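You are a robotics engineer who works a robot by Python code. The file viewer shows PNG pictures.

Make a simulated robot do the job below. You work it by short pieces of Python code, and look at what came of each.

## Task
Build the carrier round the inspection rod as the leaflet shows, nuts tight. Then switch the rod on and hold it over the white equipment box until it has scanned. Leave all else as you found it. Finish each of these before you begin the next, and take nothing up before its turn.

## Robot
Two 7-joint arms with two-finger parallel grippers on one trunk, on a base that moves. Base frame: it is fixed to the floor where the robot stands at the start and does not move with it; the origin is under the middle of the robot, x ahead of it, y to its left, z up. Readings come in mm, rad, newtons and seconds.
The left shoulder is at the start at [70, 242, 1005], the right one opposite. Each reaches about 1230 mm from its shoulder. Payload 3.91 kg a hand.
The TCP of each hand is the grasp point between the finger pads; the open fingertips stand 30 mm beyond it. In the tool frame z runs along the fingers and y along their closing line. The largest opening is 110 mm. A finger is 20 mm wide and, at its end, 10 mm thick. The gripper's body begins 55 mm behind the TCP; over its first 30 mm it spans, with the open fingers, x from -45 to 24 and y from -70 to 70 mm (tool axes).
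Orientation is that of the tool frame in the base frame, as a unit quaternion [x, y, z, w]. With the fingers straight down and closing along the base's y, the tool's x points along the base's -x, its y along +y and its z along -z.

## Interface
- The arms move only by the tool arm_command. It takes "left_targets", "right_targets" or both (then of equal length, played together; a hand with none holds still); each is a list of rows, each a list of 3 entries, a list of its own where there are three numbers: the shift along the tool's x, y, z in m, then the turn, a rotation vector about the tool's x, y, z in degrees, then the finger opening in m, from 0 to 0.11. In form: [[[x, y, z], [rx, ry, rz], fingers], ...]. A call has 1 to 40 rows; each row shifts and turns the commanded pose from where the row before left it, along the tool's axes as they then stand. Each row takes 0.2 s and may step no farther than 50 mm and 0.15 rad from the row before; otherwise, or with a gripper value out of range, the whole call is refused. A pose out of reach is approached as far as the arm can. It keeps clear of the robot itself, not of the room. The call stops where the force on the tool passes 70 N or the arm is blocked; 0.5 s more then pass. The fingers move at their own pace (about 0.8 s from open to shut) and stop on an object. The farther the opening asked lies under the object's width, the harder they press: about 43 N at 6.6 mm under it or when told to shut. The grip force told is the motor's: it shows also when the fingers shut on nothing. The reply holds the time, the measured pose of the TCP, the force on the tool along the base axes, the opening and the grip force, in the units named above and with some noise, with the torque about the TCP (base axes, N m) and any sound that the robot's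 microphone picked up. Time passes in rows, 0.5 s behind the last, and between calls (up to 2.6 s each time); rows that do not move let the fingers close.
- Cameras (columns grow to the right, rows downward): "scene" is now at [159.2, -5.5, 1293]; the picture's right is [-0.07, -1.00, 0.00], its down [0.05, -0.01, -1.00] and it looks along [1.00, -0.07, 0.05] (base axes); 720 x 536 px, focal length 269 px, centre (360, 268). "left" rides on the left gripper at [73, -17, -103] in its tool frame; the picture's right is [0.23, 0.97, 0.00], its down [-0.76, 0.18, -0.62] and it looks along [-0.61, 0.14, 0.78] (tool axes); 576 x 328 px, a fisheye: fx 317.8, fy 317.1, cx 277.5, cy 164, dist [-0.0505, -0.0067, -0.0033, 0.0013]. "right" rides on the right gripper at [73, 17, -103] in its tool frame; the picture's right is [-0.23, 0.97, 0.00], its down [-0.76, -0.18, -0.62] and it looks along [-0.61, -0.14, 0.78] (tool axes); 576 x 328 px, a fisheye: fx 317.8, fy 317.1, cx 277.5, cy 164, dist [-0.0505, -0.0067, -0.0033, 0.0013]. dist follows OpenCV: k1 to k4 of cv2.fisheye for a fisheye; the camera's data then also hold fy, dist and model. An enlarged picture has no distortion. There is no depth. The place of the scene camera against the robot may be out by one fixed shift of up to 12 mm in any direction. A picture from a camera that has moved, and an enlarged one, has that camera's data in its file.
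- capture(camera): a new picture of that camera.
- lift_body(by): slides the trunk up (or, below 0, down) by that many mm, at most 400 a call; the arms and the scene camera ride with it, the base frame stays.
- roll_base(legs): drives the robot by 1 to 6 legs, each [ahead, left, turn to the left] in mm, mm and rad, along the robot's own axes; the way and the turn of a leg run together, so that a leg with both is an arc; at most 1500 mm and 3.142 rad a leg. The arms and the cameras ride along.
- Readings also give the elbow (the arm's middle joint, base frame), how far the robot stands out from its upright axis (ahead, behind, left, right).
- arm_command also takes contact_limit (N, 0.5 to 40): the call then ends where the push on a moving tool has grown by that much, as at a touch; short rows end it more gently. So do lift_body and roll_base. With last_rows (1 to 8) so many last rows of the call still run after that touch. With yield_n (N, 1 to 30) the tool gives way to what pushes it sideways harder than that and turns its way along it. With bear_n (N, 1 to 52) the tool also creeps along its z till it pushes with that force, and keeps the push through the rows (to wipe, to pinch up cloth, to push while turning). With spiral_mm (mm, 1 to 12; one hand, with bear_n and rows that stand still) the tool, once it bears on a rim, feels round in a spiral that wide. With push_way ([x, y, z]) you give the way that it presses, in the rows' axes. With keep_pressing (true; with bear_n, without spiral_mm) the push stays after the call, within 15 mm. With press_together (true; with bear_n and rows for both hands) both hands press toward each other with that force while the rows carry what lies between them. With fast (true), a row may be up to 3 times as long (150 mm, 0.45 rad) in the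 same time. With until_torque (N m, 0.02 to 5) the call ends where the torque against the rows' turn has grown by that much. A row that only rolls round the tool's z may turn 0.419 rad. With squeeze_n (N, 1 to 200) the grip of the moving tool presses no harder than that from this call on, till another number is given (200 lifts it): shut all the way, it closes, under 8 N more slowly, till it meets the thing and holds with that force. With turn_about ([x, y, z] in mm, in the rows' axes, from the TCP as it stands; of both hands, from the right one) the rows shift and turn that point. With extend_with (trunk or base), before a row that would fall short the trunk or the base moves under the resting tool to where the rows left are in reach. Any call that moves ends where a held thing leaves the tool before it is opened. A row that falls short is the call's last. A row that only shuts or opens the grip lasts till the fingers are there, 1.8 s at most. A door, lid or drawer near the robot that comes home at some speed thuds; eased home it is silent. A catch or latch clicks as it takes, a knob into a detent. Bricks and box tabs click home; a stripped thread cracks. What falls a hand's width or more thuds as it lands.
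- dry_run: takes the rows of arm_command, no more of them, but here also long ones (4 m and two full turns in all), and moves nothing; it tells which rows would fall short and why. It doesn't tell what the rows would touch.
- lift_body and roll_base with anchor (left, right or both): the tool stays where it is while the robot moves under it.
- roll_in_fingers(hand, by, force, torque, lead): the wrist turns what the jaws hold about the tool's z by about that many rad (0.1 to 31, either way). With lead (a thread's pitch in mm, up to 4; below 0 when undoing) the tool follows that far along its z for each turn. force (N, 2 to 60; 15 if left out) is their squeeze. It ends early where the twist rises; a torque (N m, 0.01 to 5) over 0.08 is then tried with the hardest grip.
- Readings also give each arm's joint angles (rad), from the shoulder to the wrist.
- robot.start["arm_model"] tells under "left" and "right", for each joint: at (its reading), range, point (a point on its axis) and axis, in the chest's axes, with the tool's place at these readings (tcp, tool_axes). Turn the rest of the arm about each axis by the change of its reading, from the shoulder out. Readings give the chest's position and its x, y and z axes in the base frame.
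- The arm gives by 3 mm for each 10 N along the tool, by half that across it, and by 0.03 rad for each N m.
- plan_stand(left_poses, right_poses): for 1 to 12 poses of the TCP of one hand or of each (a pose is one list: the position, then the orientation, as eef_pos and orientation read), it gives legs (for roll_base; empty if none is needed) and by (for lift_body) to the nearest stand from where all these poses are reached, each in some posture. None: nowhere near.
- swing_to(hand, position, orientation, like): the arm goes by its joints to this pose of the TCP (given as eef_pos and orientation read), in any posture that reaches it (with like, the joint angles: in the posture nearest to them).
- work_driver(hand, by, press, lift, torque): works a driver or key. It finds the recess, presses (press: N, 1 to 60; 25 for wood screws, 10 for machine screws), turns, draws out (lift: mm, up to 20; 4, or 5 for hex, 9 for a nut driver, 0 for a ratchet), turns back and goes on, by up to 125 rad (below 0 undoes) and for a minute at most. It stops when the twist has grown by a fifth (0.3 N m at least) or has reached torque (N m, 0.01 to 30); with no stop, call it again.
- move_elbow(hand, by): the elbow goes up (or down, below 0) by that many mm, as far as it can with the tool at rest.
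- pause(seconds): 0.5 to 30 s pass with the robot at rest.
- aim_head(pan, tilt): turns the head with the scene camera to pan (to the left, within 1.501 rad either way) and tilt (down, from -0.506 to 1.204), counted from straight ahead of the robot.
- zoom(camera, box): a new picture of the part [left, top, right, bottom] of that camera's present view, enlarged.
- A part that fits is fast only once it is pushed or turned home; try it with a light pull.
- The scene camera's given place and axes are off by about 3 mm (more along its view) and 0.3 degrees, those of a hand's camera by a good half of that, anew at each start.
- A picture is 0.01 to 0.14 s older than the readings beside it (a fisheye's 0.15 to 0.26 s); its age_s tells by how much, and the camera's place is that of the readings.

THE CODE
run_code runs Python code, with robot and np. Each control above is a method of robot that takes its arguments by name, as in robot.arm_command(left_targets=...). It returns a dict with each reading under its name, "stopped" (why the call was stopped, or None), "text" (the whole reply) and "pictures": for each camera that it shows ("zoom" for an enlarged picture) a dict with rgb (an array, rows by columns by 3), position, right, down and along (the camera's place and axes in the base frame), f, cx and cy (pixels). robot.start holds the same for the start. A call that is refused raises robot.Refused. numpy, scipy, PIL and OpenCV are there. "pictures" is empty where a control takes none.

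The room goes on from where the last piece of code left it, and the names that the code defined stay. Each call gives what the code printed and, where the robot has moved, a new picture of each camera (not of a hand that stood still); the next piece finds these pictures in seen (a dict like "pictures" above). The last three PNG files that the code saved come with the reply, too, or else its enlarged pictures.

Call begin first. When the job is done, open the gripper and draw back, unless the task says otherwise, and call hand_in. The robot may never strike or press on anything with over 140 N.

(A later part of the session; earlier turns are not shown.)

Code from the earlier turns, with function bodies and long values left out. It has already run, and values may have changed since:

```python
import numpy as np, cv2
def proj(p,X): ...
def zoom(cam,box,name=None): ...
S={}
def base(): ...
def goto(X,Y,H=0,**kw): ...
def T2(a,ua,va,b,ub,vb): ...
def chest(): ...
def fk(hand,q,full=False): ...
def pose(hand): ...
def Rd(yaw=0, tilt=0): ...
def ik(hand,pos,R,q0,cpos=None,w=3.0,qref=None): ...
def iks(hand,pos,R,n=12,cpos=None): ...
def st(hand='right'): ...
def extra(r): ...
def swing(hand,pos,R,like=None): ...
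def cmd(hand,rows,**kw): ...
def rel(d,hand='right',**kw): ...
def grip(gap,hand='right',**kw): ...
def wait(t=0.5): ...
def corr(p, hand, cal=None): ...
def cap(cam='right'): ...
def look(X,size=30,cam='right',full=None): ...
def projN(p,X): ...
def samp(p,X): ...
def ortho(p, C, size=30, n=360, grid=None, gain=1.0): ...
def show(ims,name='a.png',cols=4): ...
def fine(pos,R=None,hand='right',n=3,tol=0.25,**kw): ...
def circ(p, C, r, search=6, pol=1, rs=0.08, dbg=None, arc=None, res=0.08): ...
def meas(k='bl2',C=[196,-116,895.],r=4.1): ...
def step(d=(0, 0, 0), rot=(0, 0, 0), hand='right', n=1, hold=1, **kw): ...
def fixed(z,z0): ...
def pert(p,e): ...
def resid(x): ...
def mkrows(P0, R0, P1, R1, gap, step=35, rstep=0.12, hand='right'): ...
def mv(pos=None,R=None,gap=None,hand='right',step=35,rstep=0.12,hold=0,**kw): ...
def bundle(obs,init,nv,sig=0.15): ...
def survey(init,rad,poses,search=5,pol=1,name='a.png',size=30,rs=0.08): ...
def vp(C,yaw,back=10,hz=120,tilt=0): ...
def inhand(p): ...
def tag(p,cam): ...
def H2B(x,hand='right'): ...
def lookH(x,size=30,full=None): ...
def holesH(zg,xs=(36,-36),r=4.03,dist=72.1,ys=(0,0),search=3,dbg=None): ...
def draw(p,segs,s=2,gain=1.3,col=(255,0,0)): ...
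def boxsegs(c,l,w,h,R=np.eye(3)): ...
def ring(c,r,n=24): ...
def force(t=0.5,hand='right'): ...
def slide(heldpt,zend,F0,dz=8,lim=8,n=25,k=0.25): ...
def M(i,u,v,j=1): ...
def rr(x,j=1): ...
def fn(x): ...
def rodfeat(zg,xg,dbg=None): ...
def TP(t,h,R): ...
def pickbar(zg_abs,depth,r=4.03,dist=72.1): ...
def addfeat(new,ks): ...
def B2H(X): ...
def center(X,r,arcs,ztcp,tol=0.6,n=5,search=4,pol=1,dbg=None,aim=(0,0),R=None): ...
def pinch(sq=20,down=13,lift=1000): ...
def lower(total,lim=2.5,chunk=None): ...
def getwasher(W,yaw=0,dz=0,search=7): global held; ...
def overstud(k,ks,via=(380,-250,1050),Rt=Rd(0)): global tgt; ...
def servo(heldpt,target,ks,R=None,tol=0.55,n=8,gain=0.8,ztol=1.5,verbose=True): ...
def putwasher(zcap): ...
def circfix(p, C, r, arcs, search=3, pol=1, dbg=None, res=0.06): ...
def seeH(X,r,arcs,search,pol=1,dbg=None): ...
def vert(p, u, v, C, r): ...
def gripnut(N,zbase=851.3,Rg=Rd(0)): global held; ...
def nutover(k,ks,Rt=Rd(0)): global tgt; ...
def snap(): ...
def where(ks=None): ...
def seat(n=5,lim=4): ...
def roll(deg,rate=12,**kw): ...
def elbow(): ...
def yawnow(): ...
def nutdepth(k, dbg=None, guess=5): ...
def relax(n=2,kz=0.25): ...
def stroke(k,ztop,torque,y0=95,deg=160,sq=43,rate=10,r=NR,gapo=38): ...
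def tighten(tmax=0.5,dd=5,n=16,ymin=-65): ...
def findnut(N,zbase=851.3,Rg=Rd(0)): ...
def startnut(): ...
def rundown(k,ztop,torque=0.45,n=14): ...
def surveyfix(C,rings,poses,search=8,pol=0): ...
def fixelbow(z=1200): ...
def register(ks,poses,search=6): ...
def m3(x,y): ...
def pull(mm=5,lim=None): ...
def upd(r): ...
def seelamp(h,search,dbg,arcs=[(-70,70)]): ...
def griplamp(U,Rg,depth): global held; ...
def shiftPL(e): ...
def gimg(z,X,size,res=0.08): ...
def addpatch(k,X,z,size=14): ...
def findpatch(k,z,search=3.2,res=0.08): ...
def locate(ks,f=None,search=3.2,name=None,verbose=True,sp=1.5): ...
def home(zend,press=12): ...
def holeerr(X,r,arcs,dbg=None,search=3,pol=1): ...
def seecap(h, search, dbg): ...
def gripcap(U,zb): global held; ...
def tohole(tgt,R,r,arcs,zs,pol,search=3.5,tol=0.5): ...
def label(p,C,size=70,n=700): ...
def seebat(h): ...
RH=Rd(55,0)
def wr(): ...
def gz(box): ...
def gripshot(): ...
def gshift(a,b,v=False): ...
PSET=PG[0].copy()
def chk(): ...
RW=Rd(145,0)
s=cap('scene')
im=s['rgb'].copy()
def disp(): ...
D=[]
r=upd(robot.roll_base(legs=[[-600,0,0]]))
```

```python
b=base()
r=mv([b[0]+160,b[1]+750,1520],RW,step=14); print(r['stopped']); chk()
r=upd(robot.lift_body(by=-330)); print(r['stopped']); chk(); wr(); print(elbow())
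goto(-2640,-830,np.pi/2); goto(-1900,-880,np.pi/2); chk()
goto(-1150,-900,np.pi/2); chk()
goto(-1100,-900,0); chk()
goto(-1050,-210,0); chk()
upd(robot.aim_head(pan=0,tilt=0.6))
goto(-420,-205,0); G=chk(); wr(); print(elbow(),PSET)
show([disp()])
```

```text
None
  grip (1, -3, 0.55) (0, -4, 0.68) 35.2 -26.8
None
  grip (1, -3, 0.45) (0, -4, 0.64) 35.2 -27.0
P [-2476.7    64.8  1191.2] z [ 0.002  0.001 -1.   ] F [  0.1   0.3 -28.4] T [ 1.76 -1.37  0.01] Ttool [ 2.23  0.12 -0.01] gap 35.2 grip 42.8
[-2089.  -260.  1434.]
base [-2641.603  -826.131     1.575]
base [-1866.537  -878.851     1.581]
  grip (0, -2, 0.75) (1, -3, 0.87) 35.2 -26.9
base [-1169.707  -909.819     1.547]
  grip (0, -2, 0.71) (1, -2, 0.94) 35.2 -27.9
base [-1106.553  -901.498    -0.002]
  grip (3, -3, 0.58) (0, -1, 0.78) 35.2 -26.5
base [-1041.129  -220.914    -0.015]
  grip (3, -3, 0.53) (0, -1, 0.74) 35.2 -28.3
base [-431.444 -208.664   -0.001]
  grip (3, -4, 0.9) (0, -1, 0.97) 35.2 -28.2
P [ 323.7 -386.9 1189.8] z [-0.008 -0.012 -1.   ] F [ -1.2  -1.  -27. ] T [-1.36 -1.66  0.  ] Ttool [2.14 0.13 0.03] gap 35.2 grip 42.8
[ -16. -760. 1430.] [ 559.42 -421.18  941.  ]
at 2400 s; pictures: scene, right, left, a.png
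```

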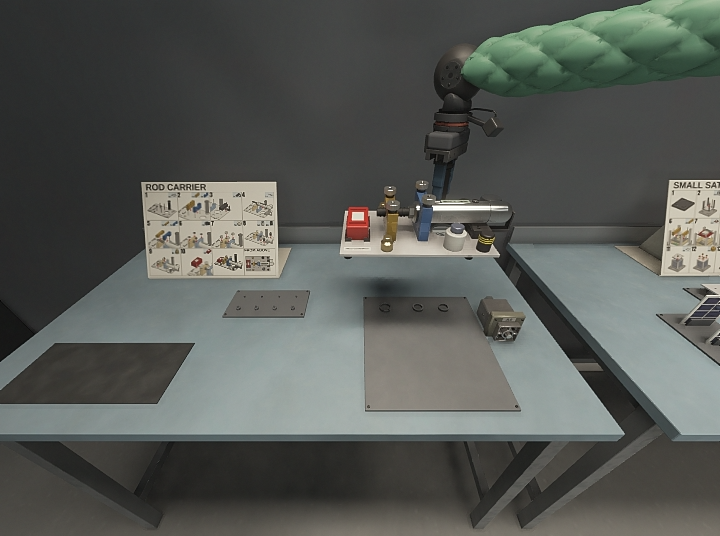

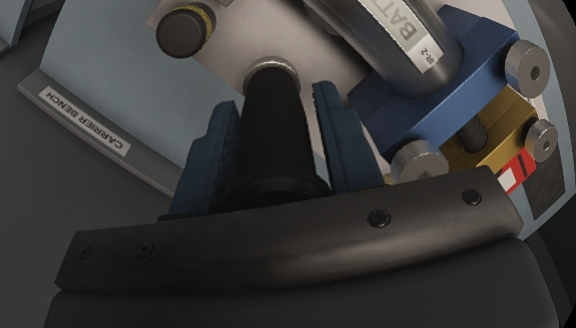

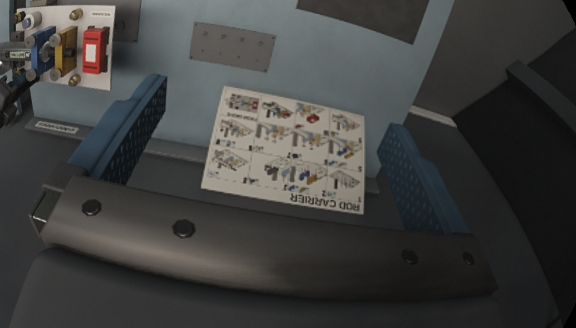

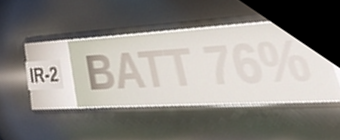

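```python
r=mv([450,-410,1080],RH,step=14); r=mv([559,-421,1010],RH,step=10); r=mv([559,-421,966],RH,step=5); wr()
for i in range(22):
    Fz=S['right_ft_force'][2]; z=pose('right')[0][2]
    if Fz>-3.5 or z<934: break
    d=3 if Fz<-14 else (1.8 if Fz<-8 else 1.0)
    step((0,0,-d),n=3); wr()
zs=look([489,-380,900],380,'scene'); show([zs['rgb']])
```

```text
P [ 559.4 -420.6  964.9] z [ 0.002  0.004 -1.   ] F [ -0.2  -0.1 -27.5] T [-1.34 -1.66  0.02] Ttool [ 2.13  0.14 -0.03] gap 35.2 grip 42.8
P [ 559.7 -421.2  960.8] z [ 0.002  0.004 -1.   ] F [  0.3   0.8 -27.6] T [-1.34 -1.7   0.03] Ttool [ 2.16  0.12 -0.04] gap 35.2 grip 43.1
P [ 559.3 -420.3  959.6] z [ 0.001  0.002 -1.   ] F [  0.4   0.2 -27.4] T [-1.34 -1.72 -0.03] Ttool [2.18 0.12 0.03] gap 35.2 grip 42.4
P [ 559.2 -420.   956.7] z [ 0.001  0.002 -1.   ] F [ -0.1   0.4 -27.2] T [-1.33 -1.64  0.02] Ttool [ 2.11  0.16 -0.02] gap 35.2 grip 43.6
P [ 559.6 -421.   954. ] z [ 0.001  0.002 -1.   ] F [  0.7   0.1 -26.8] T [-1.37 -1.68 -0.02] Ttool [2.16 0.16 0.02] gap 35.2 grip 42.8
P [ 557.8 -421.6  951.8] z [ 0.002  0.004 -1.   ] F [  0.3  -0.3 -27.3] T [-1.35 -1.71  0.  ] Ttool [ 2.17  0.13 -0.01] gap 35.2 grip 43.1
P [ 559.2 -421.6  949.3] z [-0.01  -0.002 -1.   ] F [  0.1   0.3 -25.1] T [-1.41 -1.37  0.03] Ttool [ 1.93  0.37 -0.01] gap 35.2 grip 43.1
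P [ 560.5 -421.9  946.6] z [-0.019 -0.002 -1.   ] F [  2.5   0.8 -20.6] T [-1.5  -1.02 -0.02] Ttool [1.7  0.64 0.05] gap 35.2 grip 43.1
P [ 558.8 -422.2  946.4] z [-0.023 -0.002 -1.   ] F [  4.9   2.6 -18.2] T [-1.47 -0.83 -0.06] Ttool [1.52 0.72 0.1 ] gap 35.2 grip 42.6
P [ 559.8 -422.4  942.7] z [-0.034  0.012 -0.999] F [  4.7   1.1 -16.1] T [-0.94 -0.47 -0.06] Ttool [0.92 0.49 0.09] gap 35.3 grip 42.9
P [ 559.4 -422.6  942.7] z [-0.032  0.017 -0.999] F [  2.9   2.3 -13.4] T [-0.65 -1.    0.24] Ttool [ 1.2  -0.03 -0.24] gap 35.3 grip 43.5
P [ 559.2 -422.6  942.9] z [-0.03   0.021 -0.999] F [ 7.9 -1.9 -7.6] T [-0.3  -0.19  0.08] Ttool [ 0.33  0.14 -0.07] gap 35.3 grip 43.0
P [ 559.3 -422.5  943. ] z [-0.029  0.022 -0.999] F [ 2.5 -1.4 -5.5] T [-0.76 -1.14 -0.25] Ttool [ 1.37 -0.03  0.25] gap 35.3 grip 43.1
P [ 559.3 -422.5  943.1] z [-0.028  0.024 -0.999] F [ 4.3  0.4 -0.9] T [-0.64 -0.9   0.08] Ttool [ 1.1   0.01 -0.08] gap 35.3 grip 42.8
at 2434 s; pictures: scene, right, a.png
```

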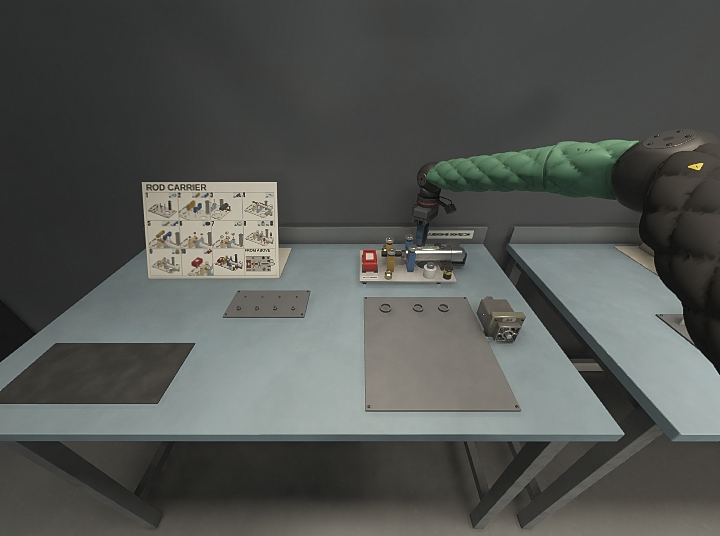

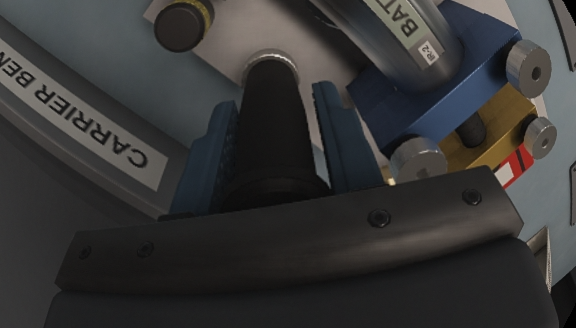

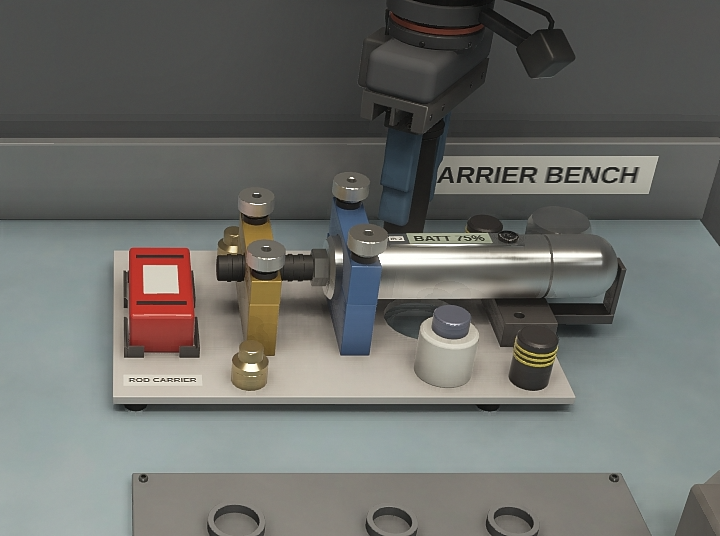

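```python
grip(47); wr()
P,R=pose('right')
r=step((0,0,10),n=4,contact_limit=6); print(r['stopped']); wr()
if not r['stopped']:
    P,R=pose('right'); r=mv([560,-421.7,1035],RH,step=6,contact_limit=5); print(r['stopped']); wr()
zs=look([489,-380,900],380,'scene'); show([zs['rgb']])
```

```text
P [ 561.3 -423.8  941.9] z [ 0.004 -0.002 -1.   ] F [-0.4  1.1 -0.1] T [ 0.04 -0.05 -0.01] Ttool [ 0.02 -0.06  0.01] gap 47.1 grip 0.0
None
P [ 559.4 -422.   941.2] z [ 0.004 -0.002 -1.   ] F [ 0.3  0.  -0.4] T [-0.01  0.01 -0.01] Ttool [-0.01  0.01  0.01] gap 47.1 grip 0.0
None
P [ 560.2 -422.  1037.8] z [ 0.002 -0.005 -1.   ] F [-0.4  0.3 -0.1] T [ 0.03 -0.01  0.03] Ttool [-0.01 -0.03 -0.03] gap 47.1 grip 0.0
at 2445 s; pictures: scene, right, a.png
```

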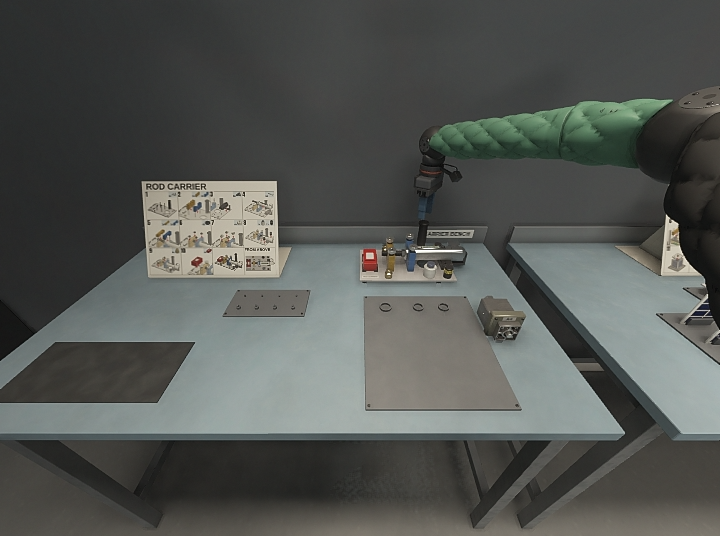

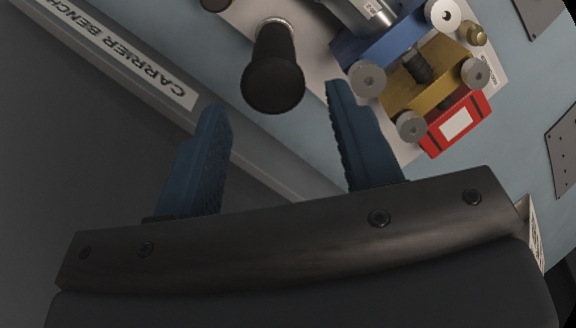

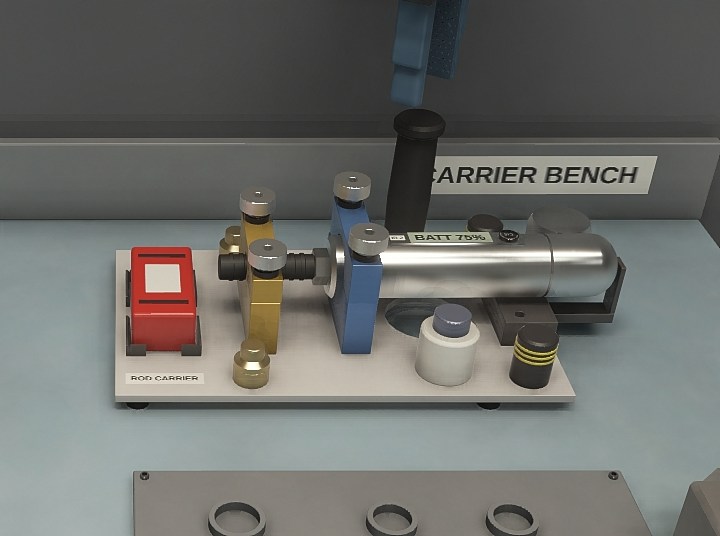

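```python
mv([None,None,1100],RH,step=20); mv([480,-380,1150],Rd(0,0),gap=108); wait(0.7)
f=cap('right'); zt=look([489,-380,900],330,full=f)
mv([230,-450,1300],Rd(0,0)); wait(0.7); st()
zs=look([489,-380,900],340,'scene')
show([ortho(zt,[489,-385,900],400,800,None,1.25)[150:650],zs['rgb']],'a.png',2)
```

```text
right P=[ 226.83 -450.26 1301.7 ] yaw=-0.16 z=[-0.003  0.008 -1.   ] F=[ 0.   0.1 -0.1] T=[ 0.02 -0.01 -0.01] gap=107.6 grip=0.1 q=[ 2.5   0.82 -2.09  1.89  2.2  -1.6   0.91]
at 2452 s; pictures: scene, right, a.png
```

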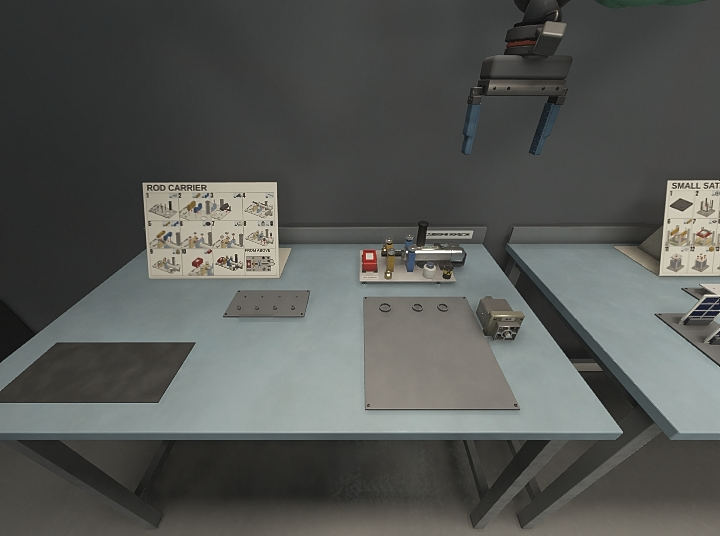

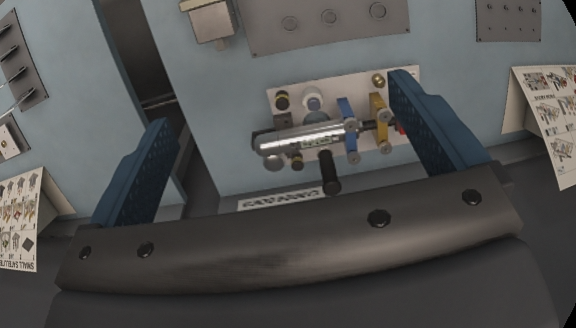

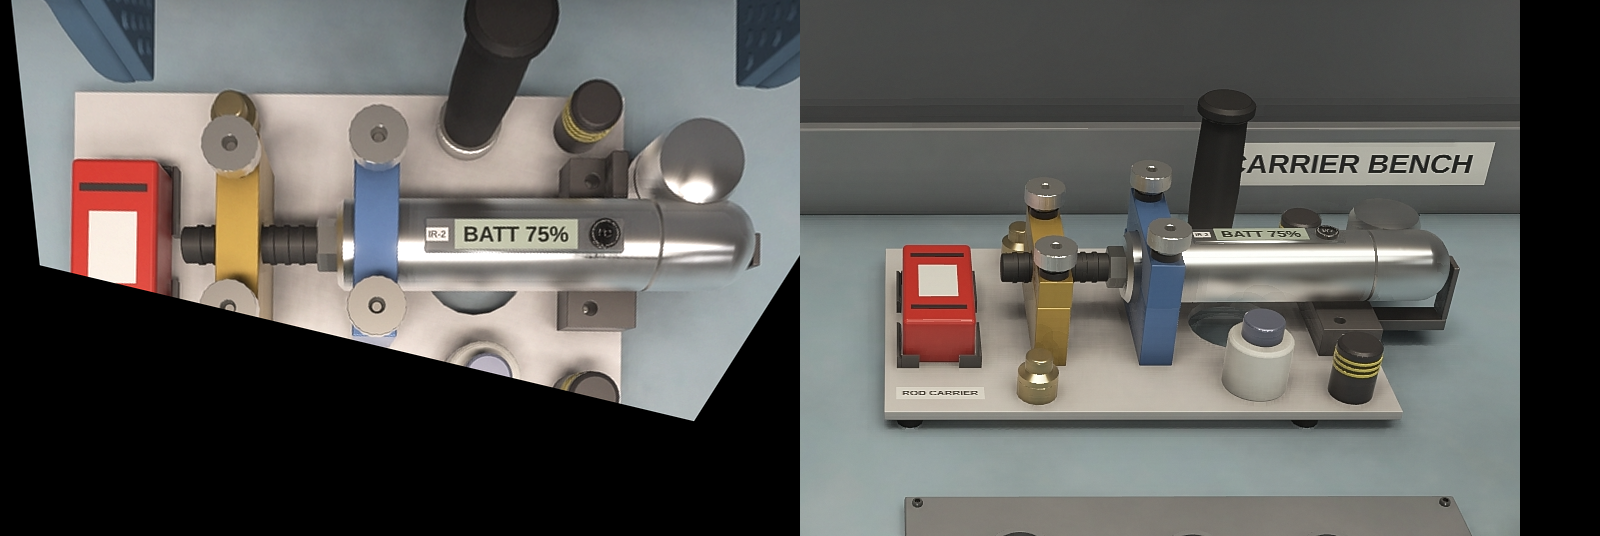

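Request:
hand_in()

```text
Handed in.
```

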